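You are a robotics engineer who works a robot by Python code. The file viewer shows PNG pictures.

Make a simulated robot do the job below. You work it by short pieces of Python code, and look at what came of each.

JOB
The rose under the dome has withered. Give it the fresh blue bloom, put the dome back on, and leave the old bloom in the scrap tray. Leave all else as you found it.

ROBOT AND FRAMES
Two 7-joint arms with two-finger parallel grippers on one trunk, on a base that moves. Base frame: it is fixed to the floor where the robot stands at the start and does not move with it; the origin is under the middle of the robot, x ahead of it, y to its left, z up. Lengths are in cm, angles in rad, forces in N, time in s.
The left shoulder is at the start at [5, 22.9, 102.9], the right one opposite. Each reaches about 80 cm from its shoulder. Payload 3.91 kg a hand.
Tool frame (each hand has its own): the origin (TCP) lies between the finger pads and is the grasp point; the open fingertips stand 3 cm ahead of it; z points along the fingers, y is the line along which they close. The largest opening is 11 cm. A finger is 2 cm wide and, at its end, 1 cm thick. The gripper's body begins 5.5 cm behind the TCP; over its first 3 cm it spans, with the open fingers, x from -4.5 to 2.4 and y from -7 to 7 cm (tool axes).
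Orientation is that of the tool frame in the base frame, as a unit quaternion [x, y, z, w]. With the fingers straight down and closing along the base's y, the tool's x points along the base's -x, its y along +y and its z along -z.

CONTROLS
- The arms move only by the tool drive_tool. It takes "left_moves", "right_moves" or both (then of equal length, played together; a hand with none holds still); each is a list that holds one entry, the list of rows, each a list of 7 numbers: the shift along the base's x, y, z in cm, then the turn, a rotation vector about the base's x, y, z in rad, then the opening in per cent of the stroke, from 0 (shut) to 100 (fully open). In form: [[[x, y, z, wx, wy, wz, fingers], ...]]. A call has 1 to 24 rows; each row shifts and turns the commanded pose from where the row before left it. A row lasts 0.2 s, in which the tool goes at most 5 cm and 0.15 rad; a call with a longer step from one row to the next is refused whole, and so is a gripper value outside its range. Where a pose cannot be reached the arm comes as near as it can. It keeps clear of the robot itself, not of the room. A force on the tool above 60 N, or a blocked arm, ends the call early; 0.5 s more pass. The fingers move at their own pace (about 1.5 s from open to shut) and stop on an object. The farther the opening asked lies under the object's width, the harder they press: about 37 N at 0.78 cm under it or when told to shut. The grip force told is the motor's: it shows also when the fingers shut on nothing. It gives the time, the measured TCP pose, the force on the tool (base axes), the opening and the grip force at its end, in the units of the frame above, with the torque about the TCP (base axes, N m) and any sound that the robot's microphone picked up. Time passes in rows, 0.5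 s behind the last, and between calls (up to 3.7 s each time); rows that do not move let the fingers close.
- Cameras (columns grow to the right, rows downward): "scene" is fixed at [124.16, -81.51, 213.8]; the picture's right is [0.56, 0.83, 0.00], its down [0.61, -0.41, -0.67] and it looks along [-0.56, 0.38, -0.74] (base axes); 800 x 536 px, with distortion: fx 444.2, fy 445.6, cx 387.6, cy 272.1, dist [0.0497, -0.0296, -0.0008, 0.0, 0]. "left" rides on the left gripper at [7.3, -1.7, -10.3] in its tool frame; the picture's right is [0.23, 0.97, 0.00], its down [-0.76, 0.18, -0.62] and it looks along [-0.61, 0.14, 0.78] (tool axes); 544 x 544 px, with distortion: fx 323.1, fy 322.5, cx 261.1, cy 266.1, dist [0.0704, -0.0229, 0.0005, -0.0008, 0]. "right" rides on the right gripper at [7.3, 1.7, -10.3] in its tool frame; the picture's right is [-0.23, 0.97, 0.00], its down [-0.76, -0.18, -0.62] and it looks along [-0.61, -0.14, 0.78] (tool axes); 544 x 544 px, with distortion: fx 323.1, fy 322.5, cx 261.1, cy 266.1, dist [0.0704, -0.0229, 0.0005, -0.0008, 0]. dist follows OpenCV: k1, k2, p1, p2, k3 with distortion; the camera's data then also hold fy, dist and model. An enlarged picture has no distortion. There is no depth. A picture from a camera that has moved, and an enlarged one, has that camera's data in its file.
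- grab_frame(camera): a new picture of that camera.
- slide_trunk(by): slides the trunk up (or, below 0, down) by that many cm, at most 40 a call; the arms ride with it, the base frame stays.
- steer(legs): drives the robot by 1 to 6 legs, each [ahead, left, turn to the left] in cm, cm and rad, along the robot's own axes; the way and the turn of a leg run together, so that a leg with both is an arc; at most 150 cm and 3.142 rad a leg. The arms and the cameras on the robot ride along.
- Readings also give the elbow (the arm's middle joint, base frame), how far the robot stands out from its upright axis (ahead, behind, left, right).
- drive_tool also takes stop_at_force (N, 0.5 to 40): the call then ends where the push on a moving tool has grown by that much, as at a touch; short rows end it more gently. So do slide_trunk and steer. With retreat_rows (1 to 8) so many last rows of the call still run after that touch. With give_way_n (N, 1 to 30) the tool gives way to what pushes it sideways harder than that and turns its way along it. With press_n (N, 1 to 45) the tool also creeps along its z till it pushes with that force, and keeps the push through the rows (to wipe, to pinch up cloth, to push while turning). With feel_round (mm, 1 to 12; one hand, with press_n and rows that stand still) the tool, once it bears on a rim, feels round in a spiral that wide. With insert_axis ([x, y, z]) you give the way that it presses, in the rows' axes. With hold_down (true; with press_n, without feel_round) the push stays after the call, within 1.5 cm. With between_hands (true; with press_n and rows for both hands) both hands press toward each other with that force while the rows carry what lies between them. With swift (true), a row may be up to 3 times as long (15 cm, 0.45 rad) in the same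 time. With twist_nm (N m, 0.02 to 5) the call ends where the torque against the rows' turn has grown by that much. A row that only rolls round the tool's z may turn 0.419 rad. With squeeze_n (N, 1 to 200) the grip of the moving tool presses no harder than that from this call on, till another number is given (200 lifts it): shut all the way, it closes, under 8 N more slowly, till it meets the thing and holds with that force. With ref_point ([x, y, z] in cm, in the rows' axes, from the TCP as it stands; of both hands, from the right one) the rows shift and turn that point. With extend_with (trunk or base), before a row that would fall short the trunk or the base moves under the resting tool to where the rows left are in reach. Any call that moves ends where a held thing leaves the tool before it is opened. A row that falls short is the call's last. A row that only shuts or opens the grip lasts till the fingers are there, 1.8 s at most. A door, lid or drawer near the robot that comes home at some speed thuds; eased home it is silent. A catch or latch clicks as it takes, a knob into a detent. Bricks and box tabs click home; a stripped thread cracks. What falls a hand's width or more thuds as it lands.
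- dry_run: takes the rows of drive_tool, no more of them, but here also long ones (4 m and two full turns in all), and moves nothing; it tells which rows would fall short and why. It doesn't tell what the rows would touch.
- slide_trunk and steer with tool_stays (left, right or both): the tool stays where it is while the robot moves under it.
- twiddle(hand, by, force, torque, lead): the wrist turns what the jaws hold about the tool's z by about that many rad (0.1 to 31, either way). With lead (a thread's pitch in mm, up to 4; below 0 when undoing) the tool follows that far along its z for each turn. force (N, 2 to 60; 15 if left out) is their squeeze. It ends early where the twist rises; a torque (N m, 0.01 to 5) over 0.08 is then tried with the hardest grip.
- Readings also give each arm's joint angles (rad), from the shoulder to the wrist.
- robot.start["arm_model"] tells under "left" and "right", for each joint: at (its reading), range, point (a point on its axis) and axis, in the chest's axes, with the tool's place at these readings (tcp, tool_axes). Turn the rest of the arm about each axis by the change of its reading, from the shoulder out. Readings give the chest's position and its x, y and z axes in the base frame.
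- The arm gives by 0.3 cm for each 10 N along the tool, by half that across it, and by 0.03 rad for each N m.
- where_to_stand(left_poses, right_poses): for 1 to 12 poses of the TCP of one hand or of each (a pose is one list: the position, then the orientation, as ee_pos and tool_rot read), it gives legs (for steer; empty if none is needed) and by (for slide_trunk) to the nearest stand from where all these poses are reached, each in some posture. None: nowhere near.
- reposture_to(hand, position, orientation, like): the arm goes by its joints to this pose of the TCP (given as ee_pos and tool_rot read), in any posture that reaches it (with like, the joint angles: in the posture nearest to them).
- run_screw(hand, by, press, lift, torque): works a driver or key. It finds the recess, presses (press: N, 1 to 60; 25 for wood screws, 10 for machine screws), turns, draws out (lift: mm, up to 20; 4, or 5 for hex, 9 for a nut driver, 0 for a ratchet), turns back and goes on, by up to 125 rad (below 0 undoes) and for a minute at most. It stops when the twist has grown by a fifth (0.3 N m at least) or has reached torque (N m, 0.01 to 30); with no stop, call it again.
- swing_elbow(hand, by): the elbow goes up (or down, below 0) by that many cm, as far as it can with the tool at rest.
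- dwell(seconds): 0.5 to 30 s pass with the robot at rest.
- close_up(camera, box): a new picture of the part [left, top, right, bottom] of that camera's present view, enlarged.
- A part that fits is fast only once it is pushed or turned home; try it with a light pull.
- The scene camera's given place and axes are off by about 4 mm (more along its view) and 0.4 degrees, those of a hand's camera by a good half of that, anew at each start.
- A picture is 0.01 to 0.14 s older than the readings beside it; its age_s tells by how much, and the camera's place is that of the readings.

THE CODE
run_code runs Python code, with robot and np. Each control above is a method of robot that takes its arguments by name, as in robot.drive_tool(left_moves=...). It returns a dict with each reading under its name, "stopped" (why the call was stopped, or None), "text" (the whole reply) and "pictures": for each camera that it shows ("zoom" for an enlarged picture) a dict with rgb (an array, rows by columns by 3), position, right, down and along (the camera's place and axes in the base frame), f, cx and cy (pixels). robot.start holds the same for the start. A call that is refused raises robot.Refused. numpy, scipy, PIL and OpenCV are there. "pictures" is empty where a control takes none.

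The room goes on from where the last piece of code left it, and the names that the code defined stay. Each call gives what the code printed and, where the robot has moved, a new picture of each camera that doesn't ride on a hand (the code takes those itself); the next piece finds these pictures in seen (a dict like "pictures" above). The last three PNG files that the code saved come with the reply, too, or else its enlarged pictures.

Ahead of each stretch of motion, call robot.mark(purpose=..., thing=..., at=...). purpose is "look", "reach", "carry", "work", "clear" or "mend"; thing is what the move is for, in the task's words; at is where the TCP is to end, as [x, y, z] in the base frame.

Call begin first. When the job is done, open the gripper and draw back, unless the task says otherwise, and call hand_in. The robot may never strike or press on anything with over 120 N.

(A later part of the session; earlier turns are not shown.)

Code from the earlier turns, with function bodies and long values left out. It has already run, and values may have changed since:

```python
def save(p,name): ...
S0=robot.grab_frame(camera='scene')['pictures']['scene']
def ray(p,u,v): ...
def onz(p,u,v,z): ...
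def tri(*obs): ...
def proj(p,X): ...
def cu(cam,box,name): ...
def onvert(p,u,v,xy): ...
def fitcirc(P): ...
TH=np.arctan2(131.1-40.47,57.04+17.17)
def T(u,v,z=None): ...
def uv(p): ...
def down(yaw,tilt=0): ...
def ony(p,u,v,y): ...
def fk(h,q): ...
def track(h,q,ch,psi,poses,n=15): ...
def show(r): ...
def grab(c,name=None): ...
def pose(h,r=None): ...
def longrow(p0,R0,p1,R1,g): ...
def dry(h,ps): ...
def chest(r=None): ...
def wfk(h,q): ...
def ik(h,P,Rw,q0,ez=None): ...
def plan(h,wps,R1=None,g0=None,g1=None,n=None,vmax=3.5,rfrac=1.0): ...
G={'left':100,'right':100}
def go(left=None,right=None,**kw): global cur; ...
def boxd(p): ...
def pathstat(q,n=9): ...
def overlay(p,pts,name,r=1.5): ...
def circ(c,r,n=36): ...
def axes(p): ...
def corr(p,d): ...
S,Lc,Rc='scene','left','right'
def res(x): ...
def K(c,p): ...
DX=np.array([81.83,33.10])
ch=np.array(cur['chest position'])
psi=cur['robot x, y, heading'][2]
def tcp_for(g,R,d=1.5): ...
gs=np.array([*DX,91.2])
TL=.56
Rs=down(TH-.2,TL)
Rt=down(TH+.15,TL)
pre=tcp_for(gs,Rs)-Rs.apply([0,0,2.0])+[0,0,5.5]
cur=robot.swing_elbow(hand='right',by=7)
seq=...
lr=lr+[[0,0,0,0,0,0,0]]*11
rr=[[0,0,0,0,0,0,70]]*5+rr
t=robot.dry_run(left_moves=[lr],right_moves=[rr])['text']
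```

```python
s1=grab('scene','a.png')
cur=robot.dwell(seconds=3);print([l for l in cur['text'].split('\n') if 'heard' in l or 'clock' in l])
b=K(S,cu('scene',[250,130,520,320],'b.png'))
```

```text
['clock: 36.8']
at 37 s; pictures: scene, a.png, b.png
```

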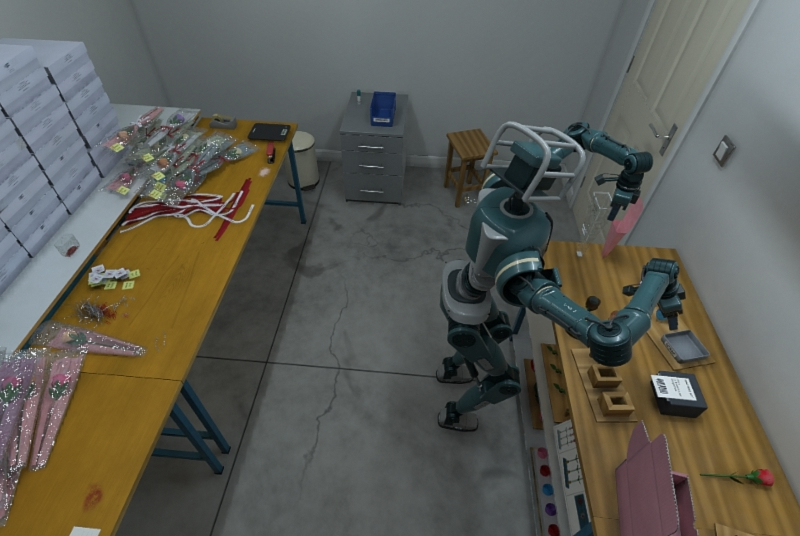

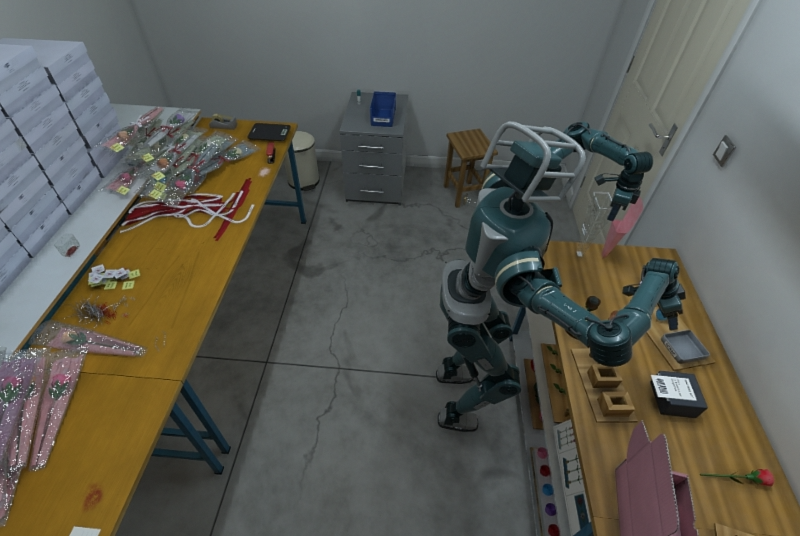

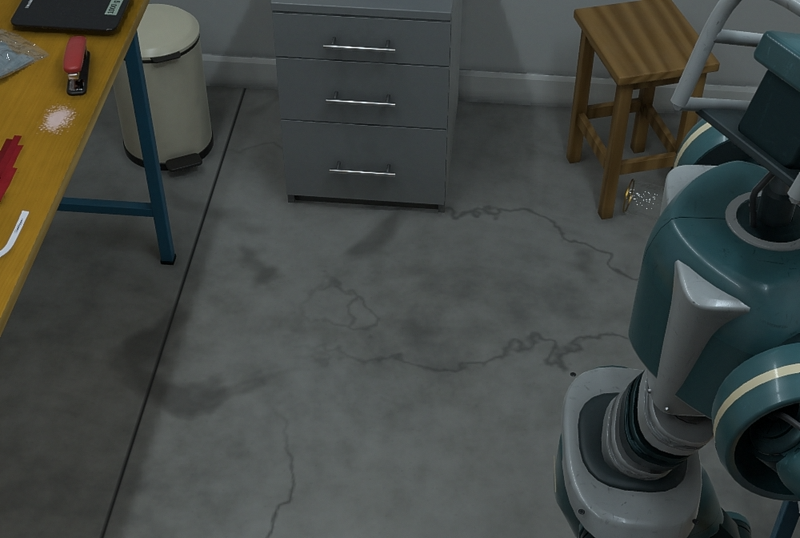

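```python
a=K(S,cu('scene',[440,165,500,215],'a.png'))
b=K(S,cu('scene',[420,115,520,215],'b.png'))
Sc=K(S,S0)
print('ring',onz(Sc,464,199,4.4),'mid',onz(Sc,472,199,4.4))
print('stool foot',onz(Sc,456.5,206,0),onz(Sc,446,187,0))
Pd=onz(Sc,474,199,4.4)
for z in (4,7,10,15,20):
  for yaw in (2.2,):
    q=[float(x) for x in down(yaw).as_quat()]
    print(z,robot.where_to_stand(left_poses=[[float(Pd[0]),float(Pd[1]),z]+q])['text'],'|',robot.where_to_stand(left_poses=[[30,30,z]+q])['text'])
```

```text
ring [-66.42  115.014   4.4  ] mid [-63.099 120.005   4.4  ]
stool foot [-67.081 108.985  -0.   ] [-89.865 117.104   0.   ]
4 legs: None
by: None | legs: None
by: None
7 legs: None
by: None | legs: None
by: None
10 legs: None
by: None | legs: None
by: None
15 legs: [[15.0, 120.0, 0.0]]
by: -30.0 | legs: [[-7.5, -7.5, 0.0]]
by: -30.0
20 legs: [[15.0, 120.0, 0.0]]
by: -30.0 | legs: [[-7.5, -7.5, 0.0]]
by: -30.0
at 37 s; pictures: scene, a.png, b.png
```

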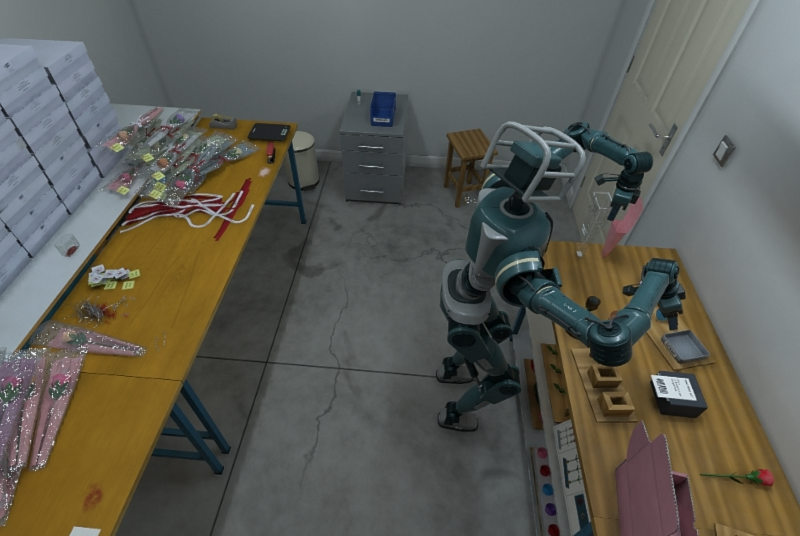

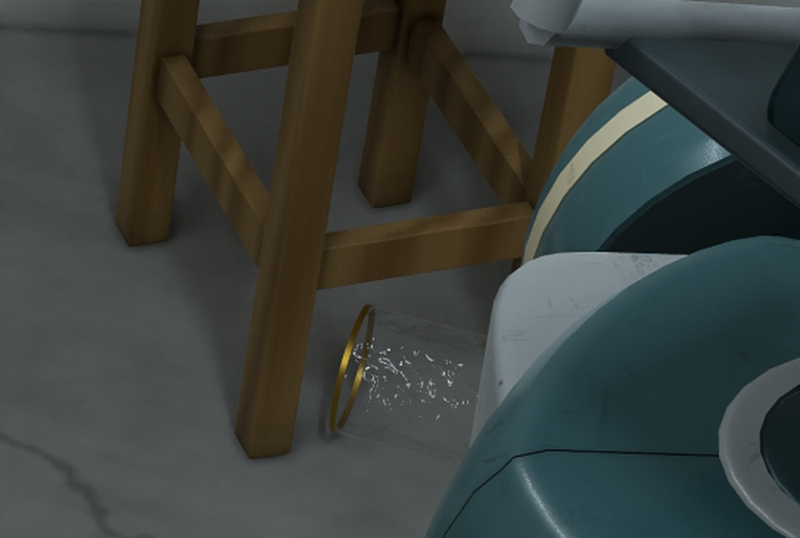

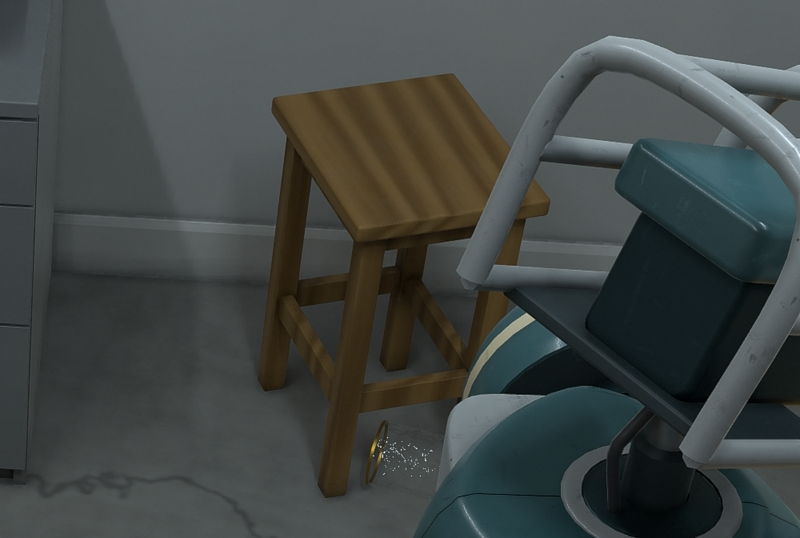

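```python
L8=K(Lc,cu('left',[40,20,190,170],'a.png'))
overlay(L8,circ([*DX,78.3],5.5)+circ([*DX,79.1],3.5)+circ([*DX,76.0],6)+circ([*DX,92.5],2.2)+[[*DX,z] for z in np.arange(79,93.1,1)],'b.png')
S8=K(S,cu('scene',[570,285,630,335],'c.png'))
overlay(S8,circ([*DX,92.5],2.2)+[[*DX,z] for z in np.arange(79,93.1,1)],'c.png')
```

```text
at 37 s; pictures: a.png, b.png, c.png
```

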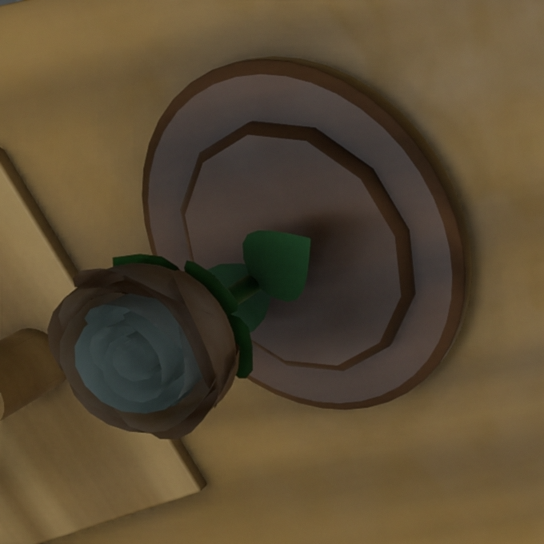

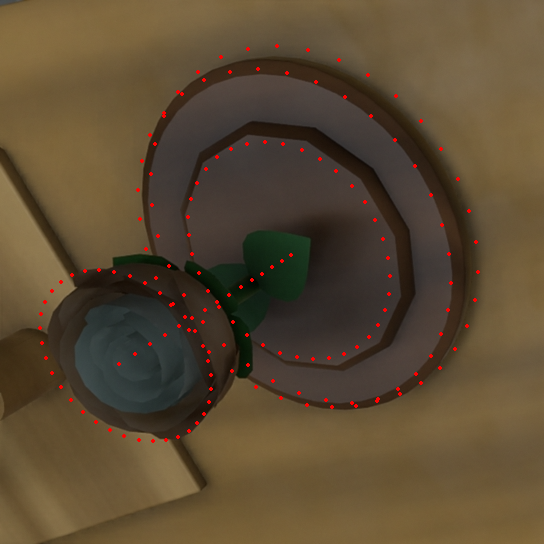

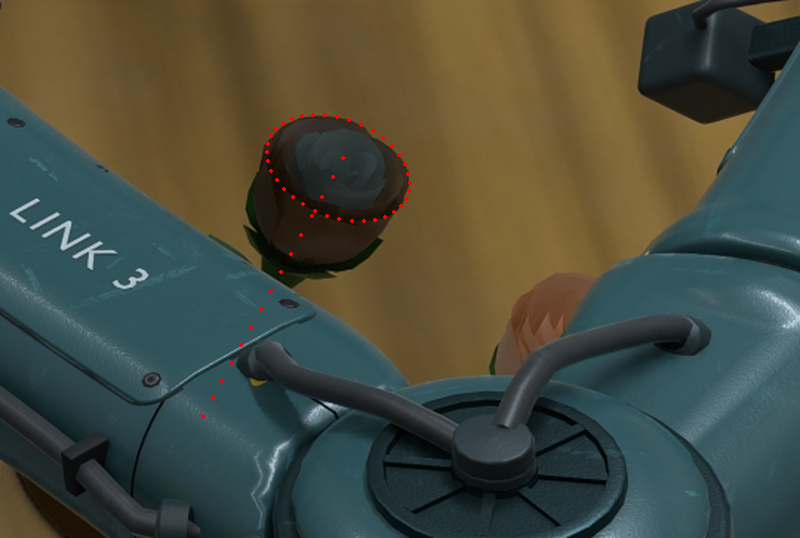

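```python
G['right']=70;G['left']=0
rr=plan('right',[T(6,-47.5,109.5),pre],Rs,n=16,g1=68)
t=robot.dry_run(right_moves=[rr])['text'];print(t)
if 'every row' in t:
    robot.mark(purpose='reach',thing='old bloom',at=[float(x) for x in tcp_for(gs,Rs)])
    go(right=rr)
    R3=K(Rc,grab('right','r.png'))
    u_,v_=proj(R3,gs);v0=max(0,int(v_-100));R3a=K(Rc,cu('right',[int(u_-100),v0,int(u_+100),v0+200],'a.png'))
    overlay(R3a,circ([*DX,92.5],2.2)+[[*DX,z] for z in np.arange(79,93.1,1)],'a.png')
    L7=K(Lc,cu('left',[0,0,250,250],'l.png'))
```

```text
every row is in reach
stopped None t 40.2
left pos [ 68.93  45.86 117.02] uv [  9.38  -29.103 117.02 ] F [0.1 0.4 0.7] M [-0.02  0.04 -0.02] w 0.0 gf 29.1 
   elbow uv [ -0.833  -2.013 128.   ] q [ 2.025  0.553 -1.459  1.803  2.037 -1.803  0.876] rot [-0.24   0.971  0.     0.002]
right pos [80.58 32.01 99.69] uv [  6.045 -46.891  99.69 ] F [-0.6 -0.2  0. ] M [-0.01  0.    0.  ] w 7.6 gf 0.0 
   elbow uv [  3.08  -67.736 133.91 ] q [ 2.232  0.244 -2.089  2.396 -1.784  1.272 -0.771] rot [-0.322  0.905  0.09   0.261]
base [53.97, 8.9, 0.939] chest [53.98, 9.44, 115.88] [-28.27  -40.609 115.88 ]
["right joints allow a turn about the tool's z of: [4.014, -2.269]", 'stops so far: 1']
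at 40 s; pictures: scene, r.png, a.png, l.png
```

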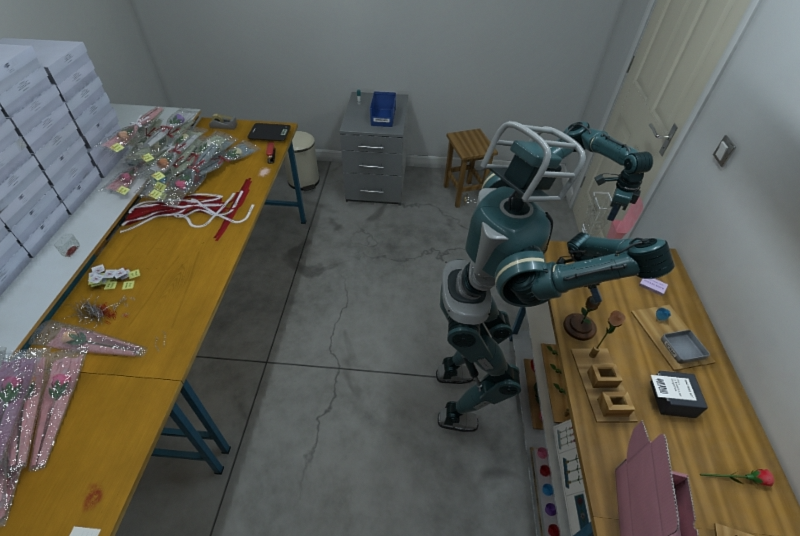

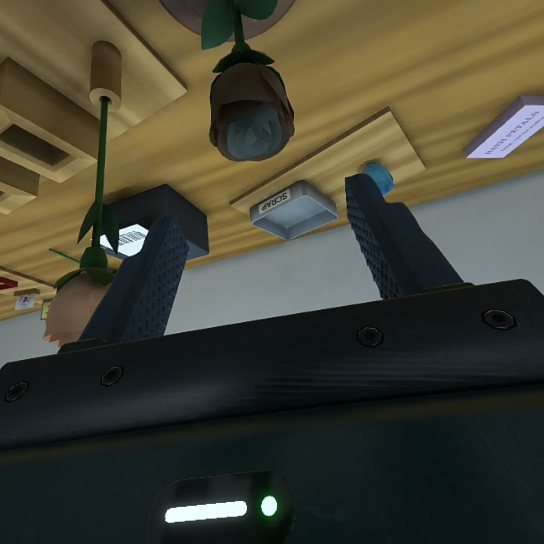

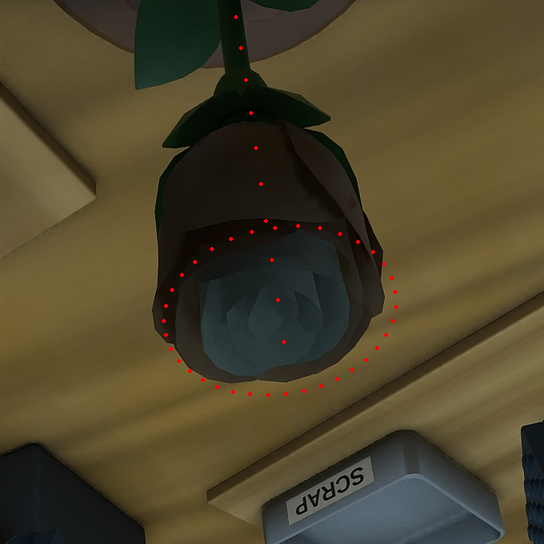

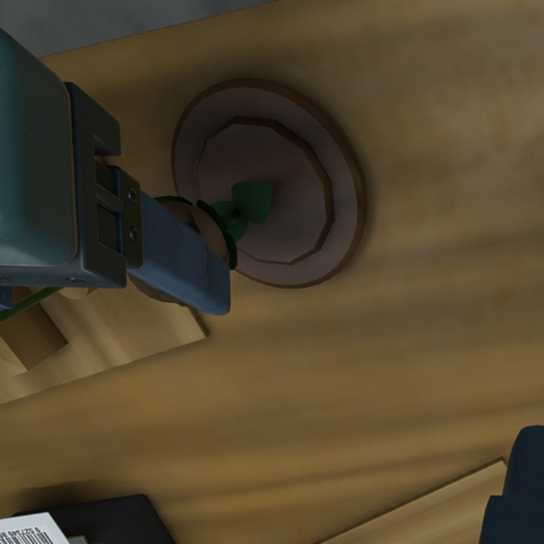

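```python
X,e=tri((R3a,272,311),(L8,130,358),(S8,341,162));print(X,e)
print(tri((R3a,272,311),(S8,341,162)))
print(onvert(R3a,233,40,DX),onvert(R3a,268,290,DX))
SX=np.array([81.9,32.97])
gs=np.array([*SX,90.8])
tg=tcp_for(gs,Rs,1.6)
robot.mark(purpose='reach',thing='old bloom',at=[float(x) for x in tg])
go(right=plan('right',[tg+[0,0,3],tg],Rs,n=7))
R4=K(Rc,cu('right',[140,60,400,320],'a.png'))
S9=K(S,cu('scene',[560,275,630,345],'b.png'))
L9=K(Lc,cu('left',[20,20,190,190],'c.png'))
```

```text
[81.769 33.094 92.499] [0.23, 0.06, 0.2]
(array([81.76 , 33.016, 92.572]), [0.21, 0.21])
(array([81.909, 32.977, 84.714]), np.float64(0.145909298040611)) (array([81.917, 32.963, 91.719]), np.float64(0.1621604357754109))
stopped None t 42.1
left pos [ 68.95  45.86 117.02] uv [  9.393 -29.118 117.02 ] F [0.6 0.3 0. ] M [0.01 0.01 0.02] w 0.0 gf 28.6 
   elbow uv [ -0.833  -2.013 128.   ] q [ 2.025  0.553 -1.459  1.803  2.039 -1.805  0.876] rot [-0.24   0.971  0.     0.002]
right pos [81.09 32.37 92.12] uv [  6.647 -47.058  92.12 ] F [-0.1 -0.6  0.4] M [-0.02  0.   -0.01] w 7.6 gf 0.1 
   elbow uv [  6.261 -65.765 128.29 ] q [ 2.03   0.162 -2.248  2.346 -2.056  1.258 -0.618] rot [-0.322  0.906  0.095  0.258]
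base [53.97, 8.9, 0.939] chest [53.99, 9.43, 115.88] [-28.271 -40.623 115.88 ]
["right joints allow a turn about the tool's z of: [4.189, -2.793]", 'stops so far: 1']
at 42 s; pictures: scene, a.png, b.png, c.png
```

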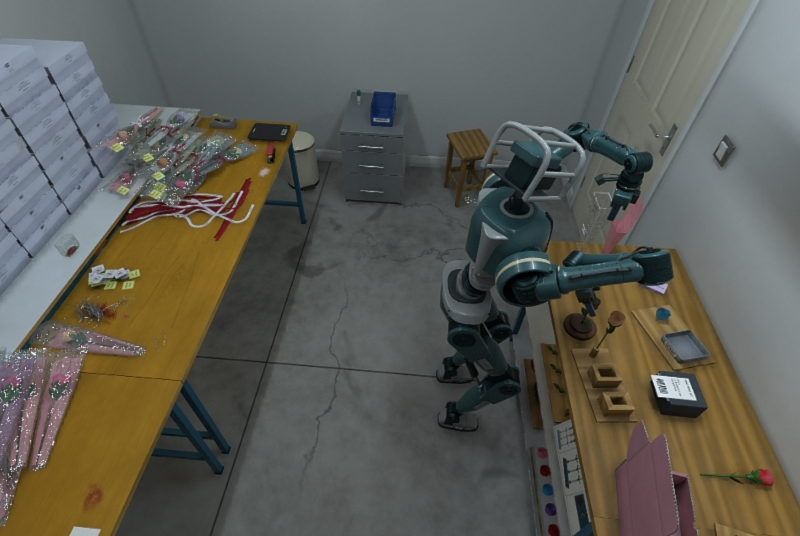

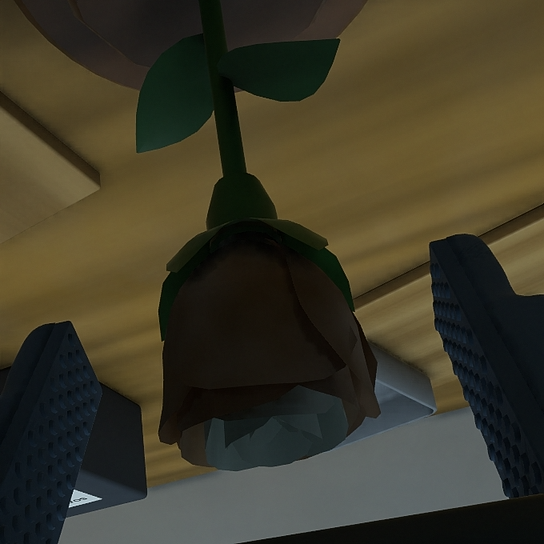

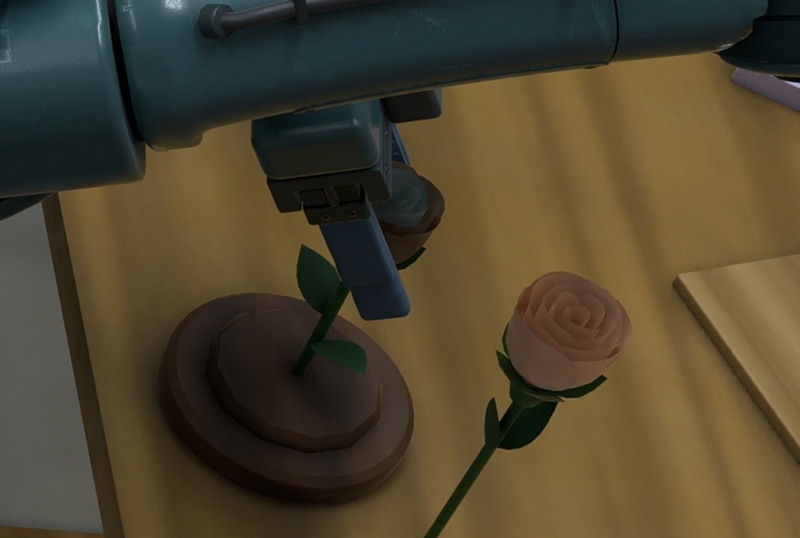

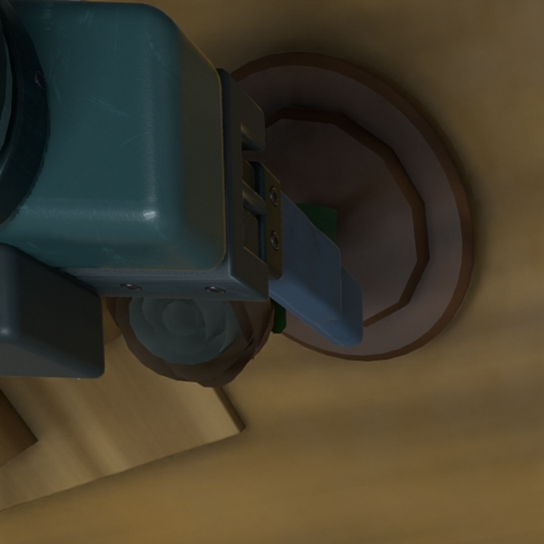

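```python
go(right=[[0,0,0,0,0,0,0]],squeeze_n=18)
PB=pose('right')
R5=K(Rc,cu('right',[140,60,400,320],'a.png'))
robot.mark(purpose='work',thing='old bloom',at=[float(x) for x in PB[0]+[0,0,4]])
go(right=[[0,0,.2,0,0,0,0]]*3+[[0,0,0,0,0,0,0]]*2,stop_at_force=20)
R6=K(Rc,cu('right',[140,60,400,320],'b.png'))
S10=K(S,cu('scene',[560,275,630,345],'c.png'))
```

```text
stopped None t 44.2
left pos [ 68.95  45.87 117.02] uv [  9.401 -29.112 117.02 ] F [-0.2  0.2  0.4] M [ 0.01  0.02 -0.02] w 0.0 gf 29.0 
   elbow uv [ -0.833  -2.013 128.   ] q [ 2.025  0.553 -1.459  1.803  2.039 -1.805  0.876] rot [-0.24   0.971  0.     0.002]
right pos [81.13 32.36 92.1 ] uv [  6.664 -47.095  92.1  ] F [ 0.3 -0.4 -0.3] M [ 0.   -0.02  0.  ] w 4.2 gf 18.0 
   elbow uv [  6.261 -65.765 128.29 ] q [ 2.028  0.162 -2.251  2.351 -2.066  1.262 -0.613] rot [-0.323  0.905  0.097  0.259]
base [53.97, 8.9, 0.939] chest [53.99, 9.44, 115.88] [-28.263 -40.617 115.88 ]
["right joints allow a turn about the tool's z of: [4.189, -2.793]", 'stops so far: 1']
stopped None t 45.4
left pos [ 68.98  45.89 117.03] uv [  9.435 -29.122 117.03 ] F [-0.5  0.   0.4] M [0.02 0.   0.01] w 0.0 gf 28.7 
   elbow uv [ -0.833  -2.013 128.   ] q [ 2.026  0.552 -1.459  1.801  2.039 -1.805  0.876] rot [-0.24   0.971  0.     0.002]
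right pos [81.2  32.26 92.74] uv [  6.631 -47.212  92.74 ] F [ 0.6  0.  -6.6] M [-0.03  0.04  0.  ] w 4.19 gf 17.6 
   elbow uv [  6.063 -65.255 129.13 ] q [ 2.059  0.168 -2.244  2.358 -2.04   1.248 -0.625] rot [-0.323  0.905  0.097  0.259]
base [53.97, 8.9, 0.939] chest [54.24, 9.3, 115.76] [-28.213 -40.899 115.76 ]
["right joints allow a turn about the tool's z of: [4.189, -2.618]", 'stops so far: 1']
at 45 s; pictures: scene, a.png, b.png, c.png
```

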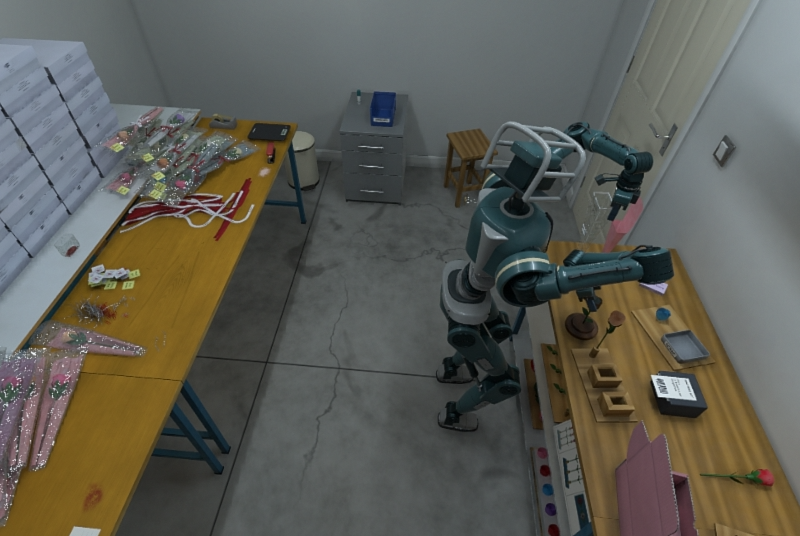

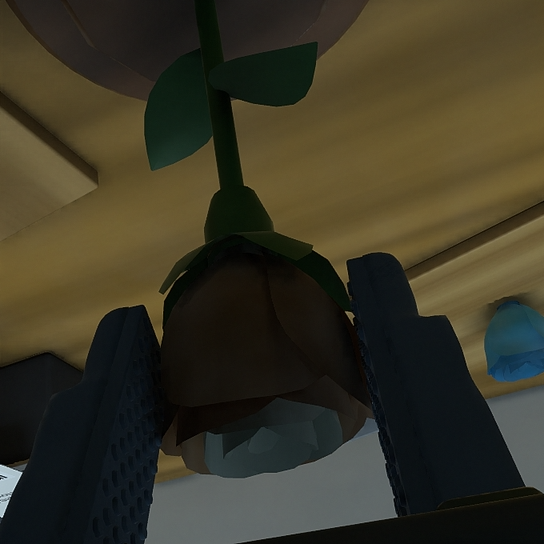

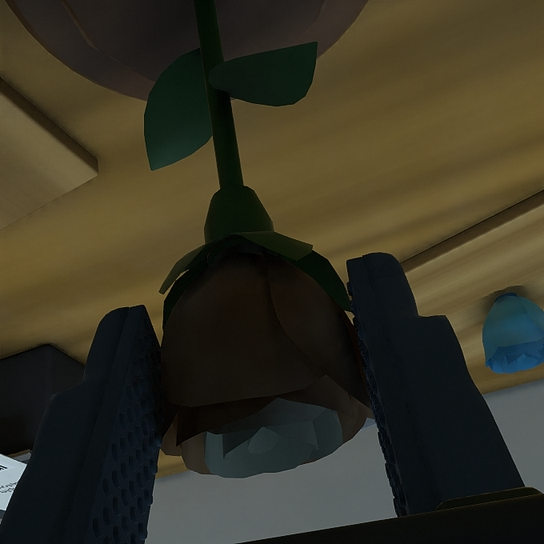

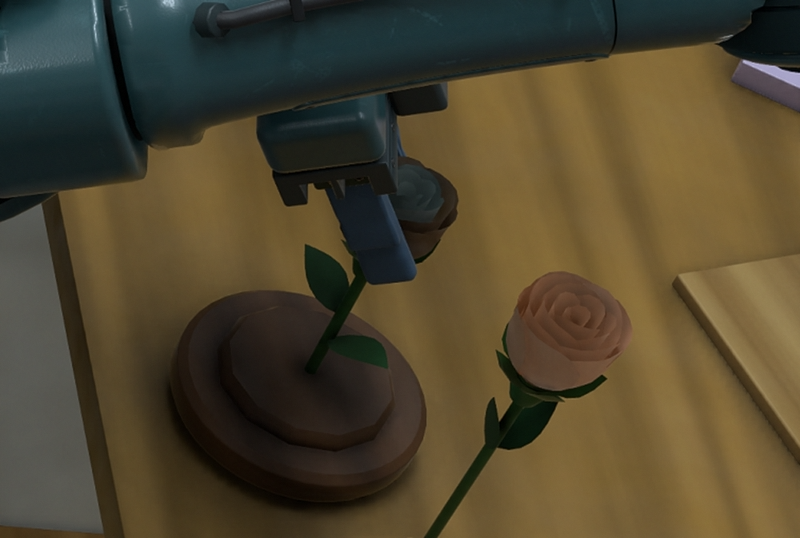

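```python
robot.mark(purpose='work',thing='old bloom',at=[float(x) for x in PB[0]])
go(right=[[0,0,-.2,0,0,0,0]]*3+[[0,0,-.05,0,0,0,0]]+[[0,0,0,0,0,0,0]]*2,stop_at_force=12)
L10=K(Lc,cu('left',[20,20,190,190],'a.png'))
S11=K(S,cu('scene',[560,275,630,345],'c.png'))
print(onz(S9,298,373,79.1),onz(S10,311,371,79.7))
BX=DX+onz(S10,311,371,79.7)[:2]-onz(S9,298,373,79.1)[:2];print(BX,uv(BX))
Rh=down(TH-1.35,.92);zh=Rh.apply([0,0,1]);dh=-zh[:2]/np.linalg.norm(zh[:2])
tip=np.array([*(BX+2.2*dh),79.1+.8]);hold=tip-3*zh
wp=[hold-9*zh+[0,0,3],hold+[0,0,.9]]
for o in track('left',cur['left_joint angles'],ch,psi,[(w,Rh) for w in wp],8): print(o)
lr=plan('left',wp,Rh,n=22,rfrac=.85)
print(robot.dry_run(left_moves=[lr])['text']);print(uv(wp[0]),uv(hold),np.abs(np.array(lr)).max(0))
```

```text
stopped None t 46.8
left pos [ 68.96  45.87 117.01] uv [  9.407 -29.12  117.01 ] F [-0.1 -0.4  0.4] M [ 0.   -0.01 -0.01] w 0.0 gf 29.3 
   elbow uv [ -0.833  -2.013 128.   ] q [ 2.025  0.552 -1.459  1.801  2.039 -1.805  0.876] rot [-0.24   0.971  0.     0.002]
right pos [81.07 32.31 92.26] uv [  6.588 -47.08   92.26 ] F [-0.5 -0.8 -3.2] M [-0.06  0.03  0.03] w 4.19 gf 18.0 
   elbow uv [  6.141 -64.971 128.71 ] q [ 2.04   0.159 -2.257  2.351 -2.061  1.25  -0.611] rot [-0.322  0.905  0.097  0.261]
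base [53.97, 8.9, 0.939] chest [54.23, 9.29, 115.77] [-28.227 -40.898 115.77 ]
["right joints allow a turn about the tool's z of: [4.189, -2.793]", 'stops so far: 1']
[81.853 33.073 79.1  ] [82.304 33.175 79.7  ]
[82.281 33.202] [  8.045 -47.451]
(array([ 1.228,  0.909, -1.741,  2.23 ,  1.158, -0.444, -0.04 ]), np.float64(0.005883107389686158), array([ -6.499,   6.678, 108.705]), array([  2.156, -21.246, 101.685]))
(array([ 1.012,  0.621, -1.698,  1.963,  0.894, -0.433,  0.085]), np.float64(0.0007108245174041038), array([ -3.205,   0.018, 101.752]), array([  3.732, -28.225,  94.128]))
every row is in reach
[  5.472 -35.989  90.17 ] [  7.04  -42.976  81.717] [1.088 0.697 2.473 0.001 0.076 0.071 0.   ]
at 47 s; pictures: scene, a.png, c.png
```

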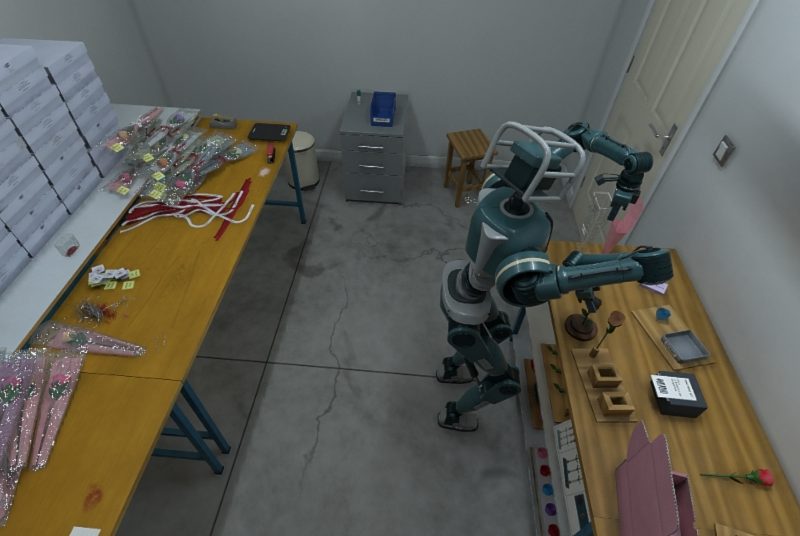

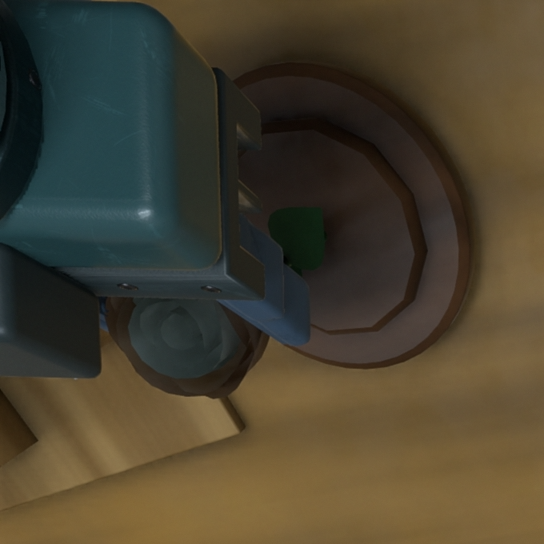

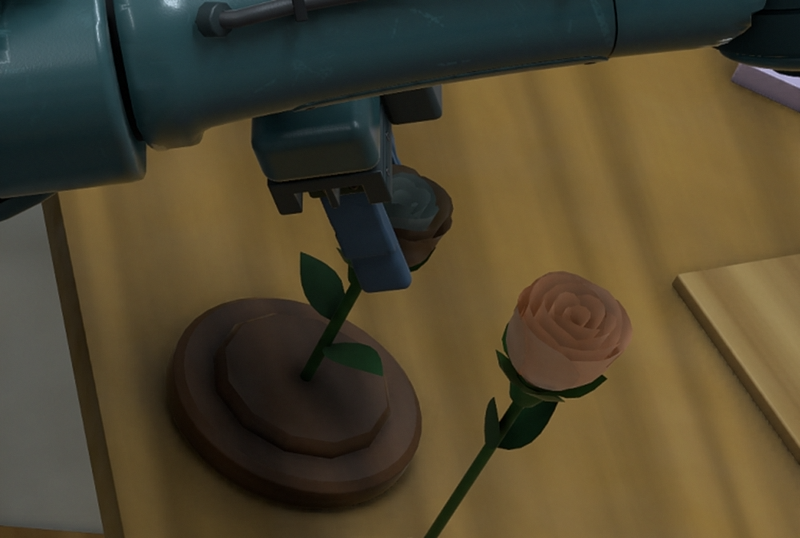

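```python
BX=DX+onz(S11,306,377,79.15)[:2]-onz(S9,298,373,79.1)[:2];print(BX,uv(BX))
tip=np.array([*(BX+2.2*dh),79.1+.8]);hold=tip-3*zh
wp=[hold-9*zh+[0,0,3],hold+[0,0,.9]]
lr=plan('left',wp,Rh,n=20,rfrac=.8)
rr=[[0,0,-.06,0,0,0,0]]*2+[[0,0,0,0,0,0,0]]*18
robot.mark(purpose='reach',thing='base of the dome',at=[float(x) for x in hold])
go(left=lr,right=rr)
L11=K(Lc,grab('left','l.png'))
S12=K(S,cu('scene',[550,270,630,350],'c.png'))
R7=K(Rc,grab('right','r.png'))
```

```text
[82.215 33.19 ] [  7.994 -47.409]
stopped None t 51.1
left pos [78.08 35.31 82.63] uv [  7.014 -42.866  82.63 ] F [ 0.7 -0.2 -0.6] M [ 0.    0.   -0.02] w 0.0 gf 28.8 
   elbow uv [ -3.425   0.142 101.57 ] q [ 1.019  0.628 -1.703  1.97   0.89  -0.431  0.094] rot [ 0.207  0.872 -0.101  0.432]
right pos [81.04 32.28 92.24] uv [  6.545 -47.076  92.24 ] F [-1.9 -0.7 -0.5] M [-0.02  0.03  0.01] w 4.19 gf 18.1 
   elbow uv [  6.157 -64.881 128.59 ] q [ 2.04   0.159 -2.255  2.353 -2.061  1.251 -0.609] rot [-0.323  0.905  0.097  0.26 ]
base [53.97, 8.9, 0.939] chest [54.19, 9.38, 115.74] [-28.183 -40.81  115.74 ]
["left joints allow a turn about the tool's z of: [5.411, -3.84]", "right joints allow a turn about the tool's z of: [4.189, -2.793]", 'stops so far: 1']
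at 51 s; pictures: scene, l.png, c.png, r.png
```

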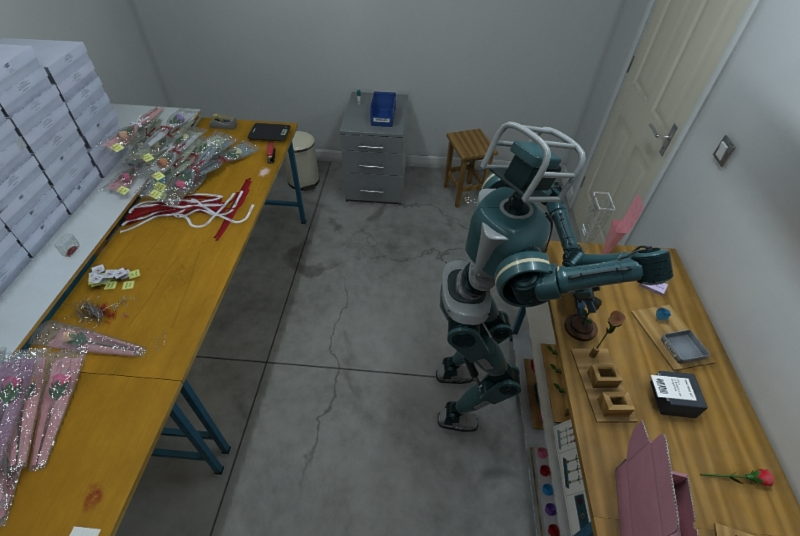

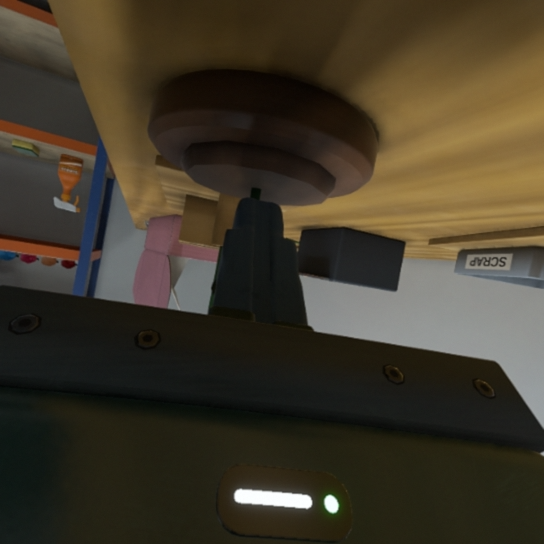

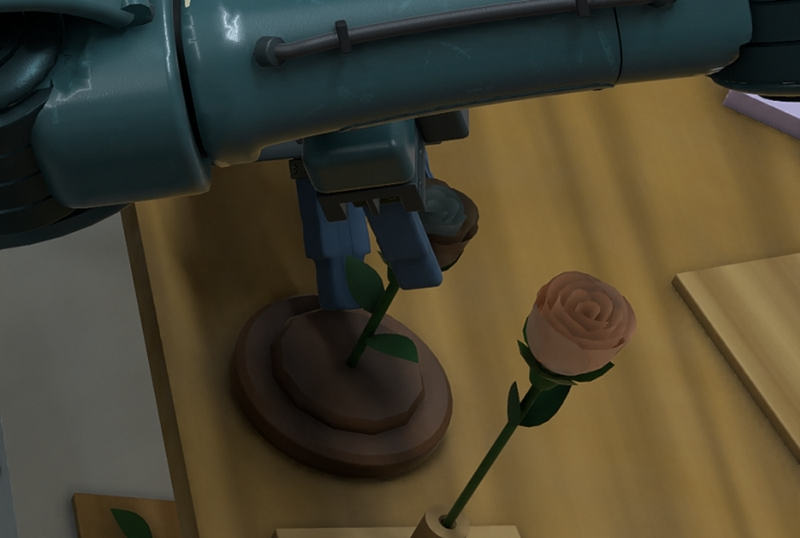

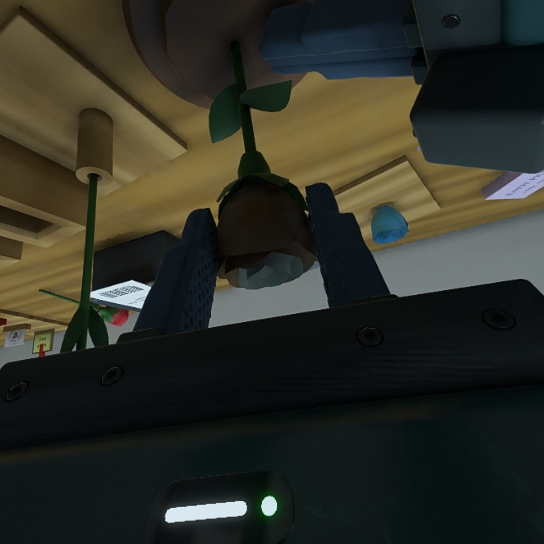

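```python
robot.mark(purpose='work',thing='base of the dome',at=[float(x) for x in hold])
d=-dh*0.25
go(left=[[float(d[0]),float(d[1]),-.3,0,0,0,0]]*2+[[0,0,-.15,0,0,0,0]]*6,stop_at_force=4)
if cur['stopped']:
    go(left=[[0,0,0,0,0,0,0]]*4,press_n=18,insert_axis=[0,0,-1],hold_down=True)
L12=K(Lc,cu('left',[130,40,400,310],'l.png'))
R8=K(Rc,grab('right','r.png'))
```

```text
stopped stopped in row 8 (left hand): the force on the tool changed by as much as was asked; the commanded pose now lies on the row's line, as far along as the tool got t 53.3
left pos [78.36 35.02 81.55] uv [  6.967 -43.266  81.55 ] F [ 0.6  0.3 -0.5] M [-0.02  0.    0.  ] w 0.0 gf 29.2 
   elbow uv [ -3.14   -0.348 101.31 ] q [ 0.997  0.606 -1.703  1.937  0.873 -0.421  0.091] rot [ 0.206  0.871 -0.101  0.433]
right pos [81.04 32.27 92.24] uv [  6.538 -47.082  92.24 ] F [-0.4  0.1 -3.8] M [-0.02  0.01  0.  ] w 4.19 gf 17.9 
   elbow uv [  6.157 -64.881 128.59 ] q [ 2.042  0.159 -2.255  2.353 -2.061  1.251 -0.609] rot [-0.323  0.905  0.097  0.26 ]
base [53.97, 8.9, 0.939] chest [54.2, 9.39, 115.73] [-28.169 -40.811 115.73 ]
["left joints allow a turn about the tool's z of: [5.411, -3.84]", 'stops so far: 1', "stopped in row 8 (left hand): the force on the tool changed by as much as was asked; the commanded pose now lies on the row's line, as far along as the tool got"]
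stopped None t 54.3
left pos [78.52 35.12 81.54] uv [  7.146 -43.327  81.54 ] F [-1.5  0.5 18.1] M [-0.16 -0.3  -0.02] w 0.0 gf 28.4 
   elbow uv [ -3.124  -0.478 101.2  ] q [ 0.99   0.607 -1.707  1.925  0.873 -0.386  0.075] rot [ 0.208  0.866 -0.102  0.443]
right pos [81.03 32.27 92.23] uv [  6.531 -47.075  92.23 ] F [ 0.6  0.4 -4.6] M [ 0.01  0.05 -0.02] w 4.19 gf 18.6 
   elbow uv [  6.146 -65.213 128.73 ] q [ 2.04   0.159 -2.257  2.353 -2.063  1.251 -0.609] rot [-0.323  0.905  0.097  0.26 ]
base [53.97, 8.9, 0.939] chest [54.14, 9.34, 115.76] [-28.246 -40.796 115.76 ]
["left joints allow a turn about the tool's z of: [5.411, -3.84]", 'stops so far: 1']
at 54 s; pictures: scene, l.png, r.png
```

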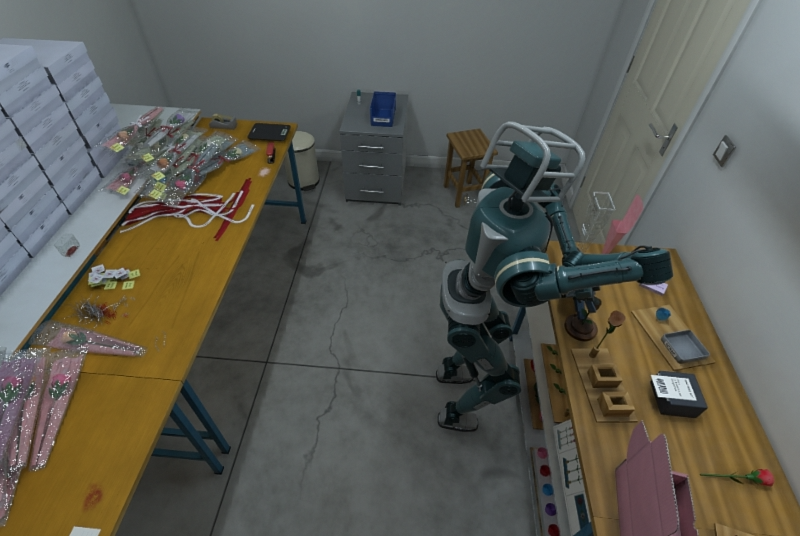

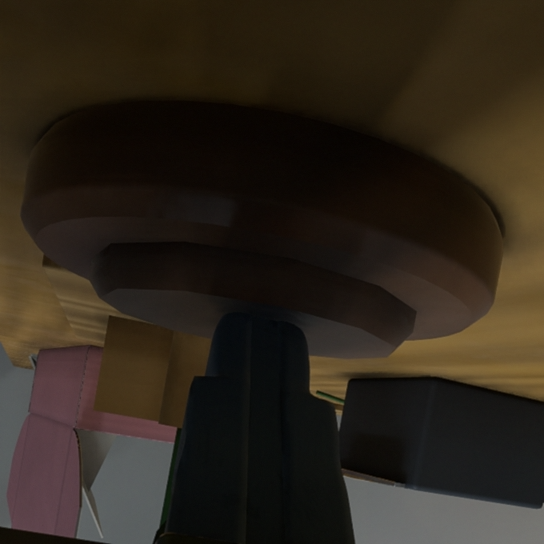

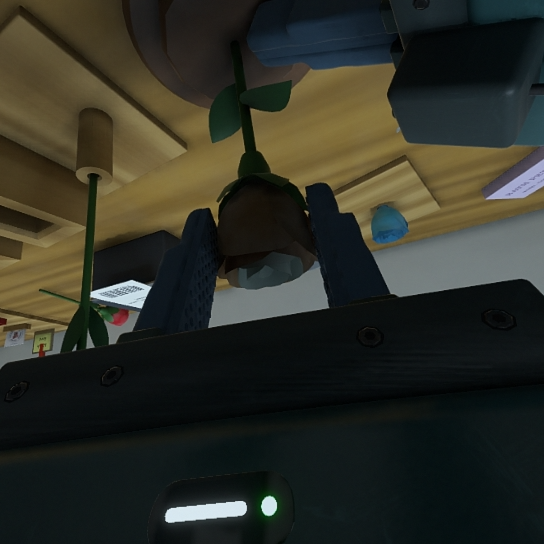

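```python
PB=pose('right');R8z=K(Rc,cu('right',[140,60,400,320],'a.png'))
robot.mark(purpose='work',thing='old bloom',at=[float(x) for x in PB[0]+[0,0,3]])
go(right=[[0,0,z,0,0,0,0] for z in (.1,.15,.15,.2,.2,.3,.4,.5,.5,.4,.2)],stop_at_force=17)
R9=K(Rc,cu('right',[140,60,400,320],'b.png'))
S13=K(S,cu('scene',[560,275,630,345],'c.png'))
```

```text
stopped None t 57.0
left pos [78.51 35.09 81.54] uv [  7.117 -43.338  81.54 ] F [ 0.7 -0.1 16.7] M [-0.15 -0.31  0.01] w 0.0 gf 29.4 
   elbow uv [ -3.131  -0.612 100.86 ] q [ 0.988  0.607 -1.705  1.927  0.871 -0.386  0.077] rot [ 0.207  0.866 -0.101  0.443]
right pos [81.09 32.2  95.19] uv [  6.515 -47.165  95.19 ] F [ 0.8  0.6 -0.1] M [-0.02  0.02  0.02] w 4.1 gf 17.1 
   elbow uv [  5.066 -66.563 130.82 ] q [ 2.121  0.202 -2.19   2.377 -1.958  1.253 -0.681] rot [-0.323  0.905  0.096  0.259]
base [53.97, 8.9, 0.939] chest [54.07, 9.32, 115.77] [-28.306 -40.755 115.77 ]
["right joints allow a turn about the tool's z of: [4.014, -2.618]", 'heard: pop', 'stops so far: 1']
at 57 s; pictures: scene, a.png, b.png, c.png
```

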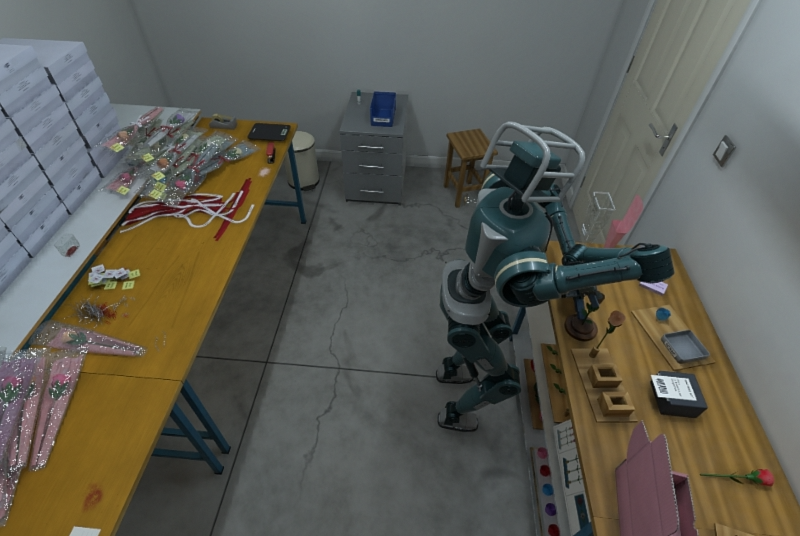

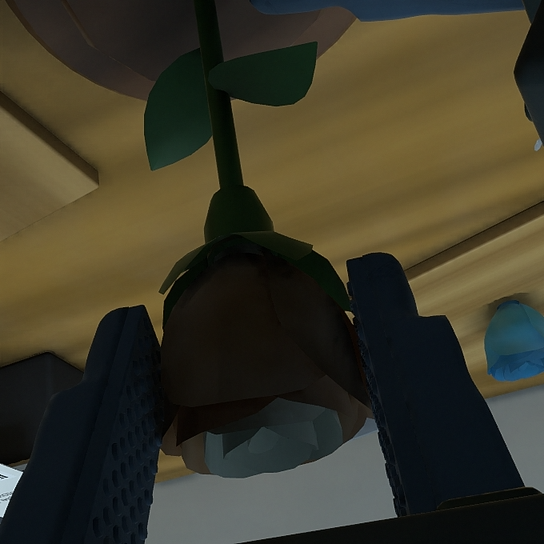

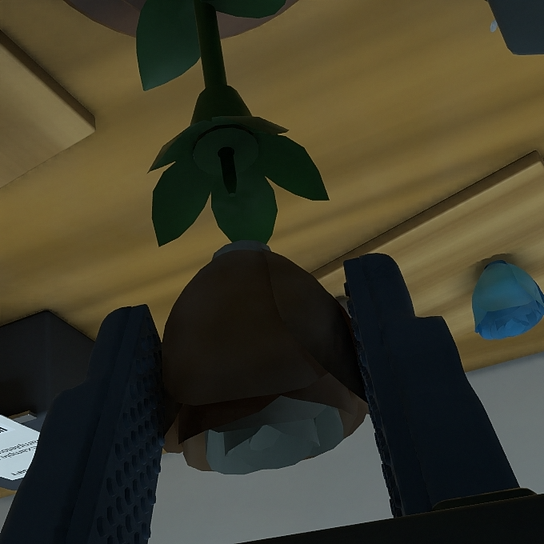

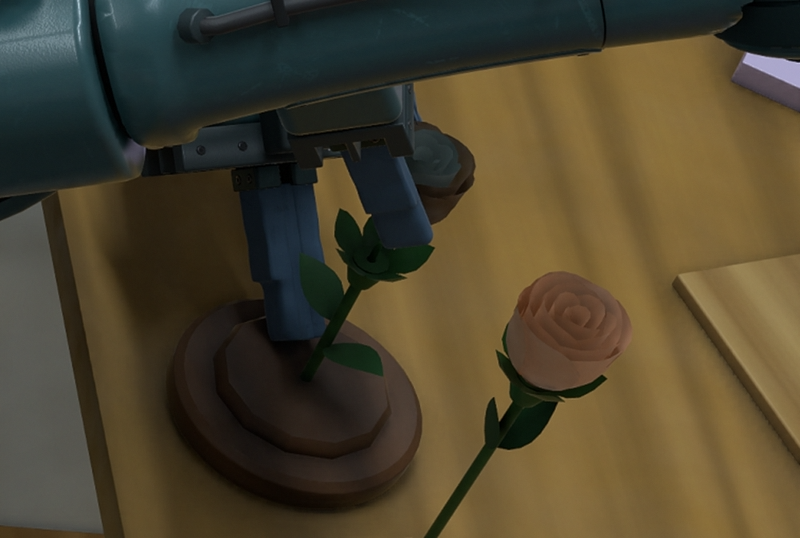

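```python
R10=K(Rc,cu('right',[205,100,305,200],'a.png'))
S14=K(S,cu('scene',[578,293,608,323],'c.png'))
PB2=pose('right')
Rt=down(TH+.22,TL)
ptray=T(40.3,-53.4,81.6)
rr=plan('right',[T(8,-47.2,98),T(24,-47.8,97),ptray+[0,0,10],ptray+[0,0,2.0]],Rt,n=20)
t=robot.dry_run(right_moves=[rr])['text'];print(t)
for o in track('right',cur['right_joint angles'],ch,psi,[(T(24,-47.8,97),down(TH,TL)),(ptray+[0,0,2],Rt)],6): print(o)
robot.mark(purpose='carry',thing='old bloom',at=[float(x) for x in ptray])
if 'every row' in t:
    go(right=rr)
    R11=K(Rc,grab('right','r.png'))
```

```text
every row is in reach
(array([ 2.094,  0.354, -2.302,  1.879, -1.88 ,  0.912, -1.446]), np.float64(0.0025897246247130663), array([  4.754, -71.205, 129.598]), array([ 13.902, -47.801, 113.095]))
(array([ 1.576,  0.301, -2.255,  1.   , -1.582,  0.533, -2.412]), np.float64(0.013392706088311255), array([  8.431, -69.373, 114.859]), array([ 30.431, -55.593,  99.698]))
stopped None t 61.5
left pos [78.51 35.12 81.43] uv [  7.14  -43.319  81.43 ] F [ 0.4 -0.4 16.8] M [-0.16 -0.31  0.03] w 0.0 gf 28.5 
   elbow uv [ -3.131  -0.612 100.86 ] q [ 0.988  0.607 -1.705  1.929  0.869 -0.387  0.077] rot [ 0.207  0.866 -0.101  0.443]
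right pos [107.32  54.45  83.74] uv [ 40.348 -53.364  83.74 ] F [0.7 0.8 0.3] M [-0.01 -0.03  0.02] w 4.1 gf 17.6 
   elbow uv [  8.405 -70.072 113.78 ] q [ 1.534  0.328 -2.14   0.997 -1.669  0.592 -2.417] rot [-0.5    0.82   0.145  0.236]
base [53.97, 8.9, 0.939] chest [54.06, 9.32, 115.74] [-28.312 -40.747 115.74 ]
["right joints allow a turn about the tool's z of: [5.585, -0.524]", 'stops so far: 1']
at 61 s; pictures: scene, a.png, c.png, r.png
```

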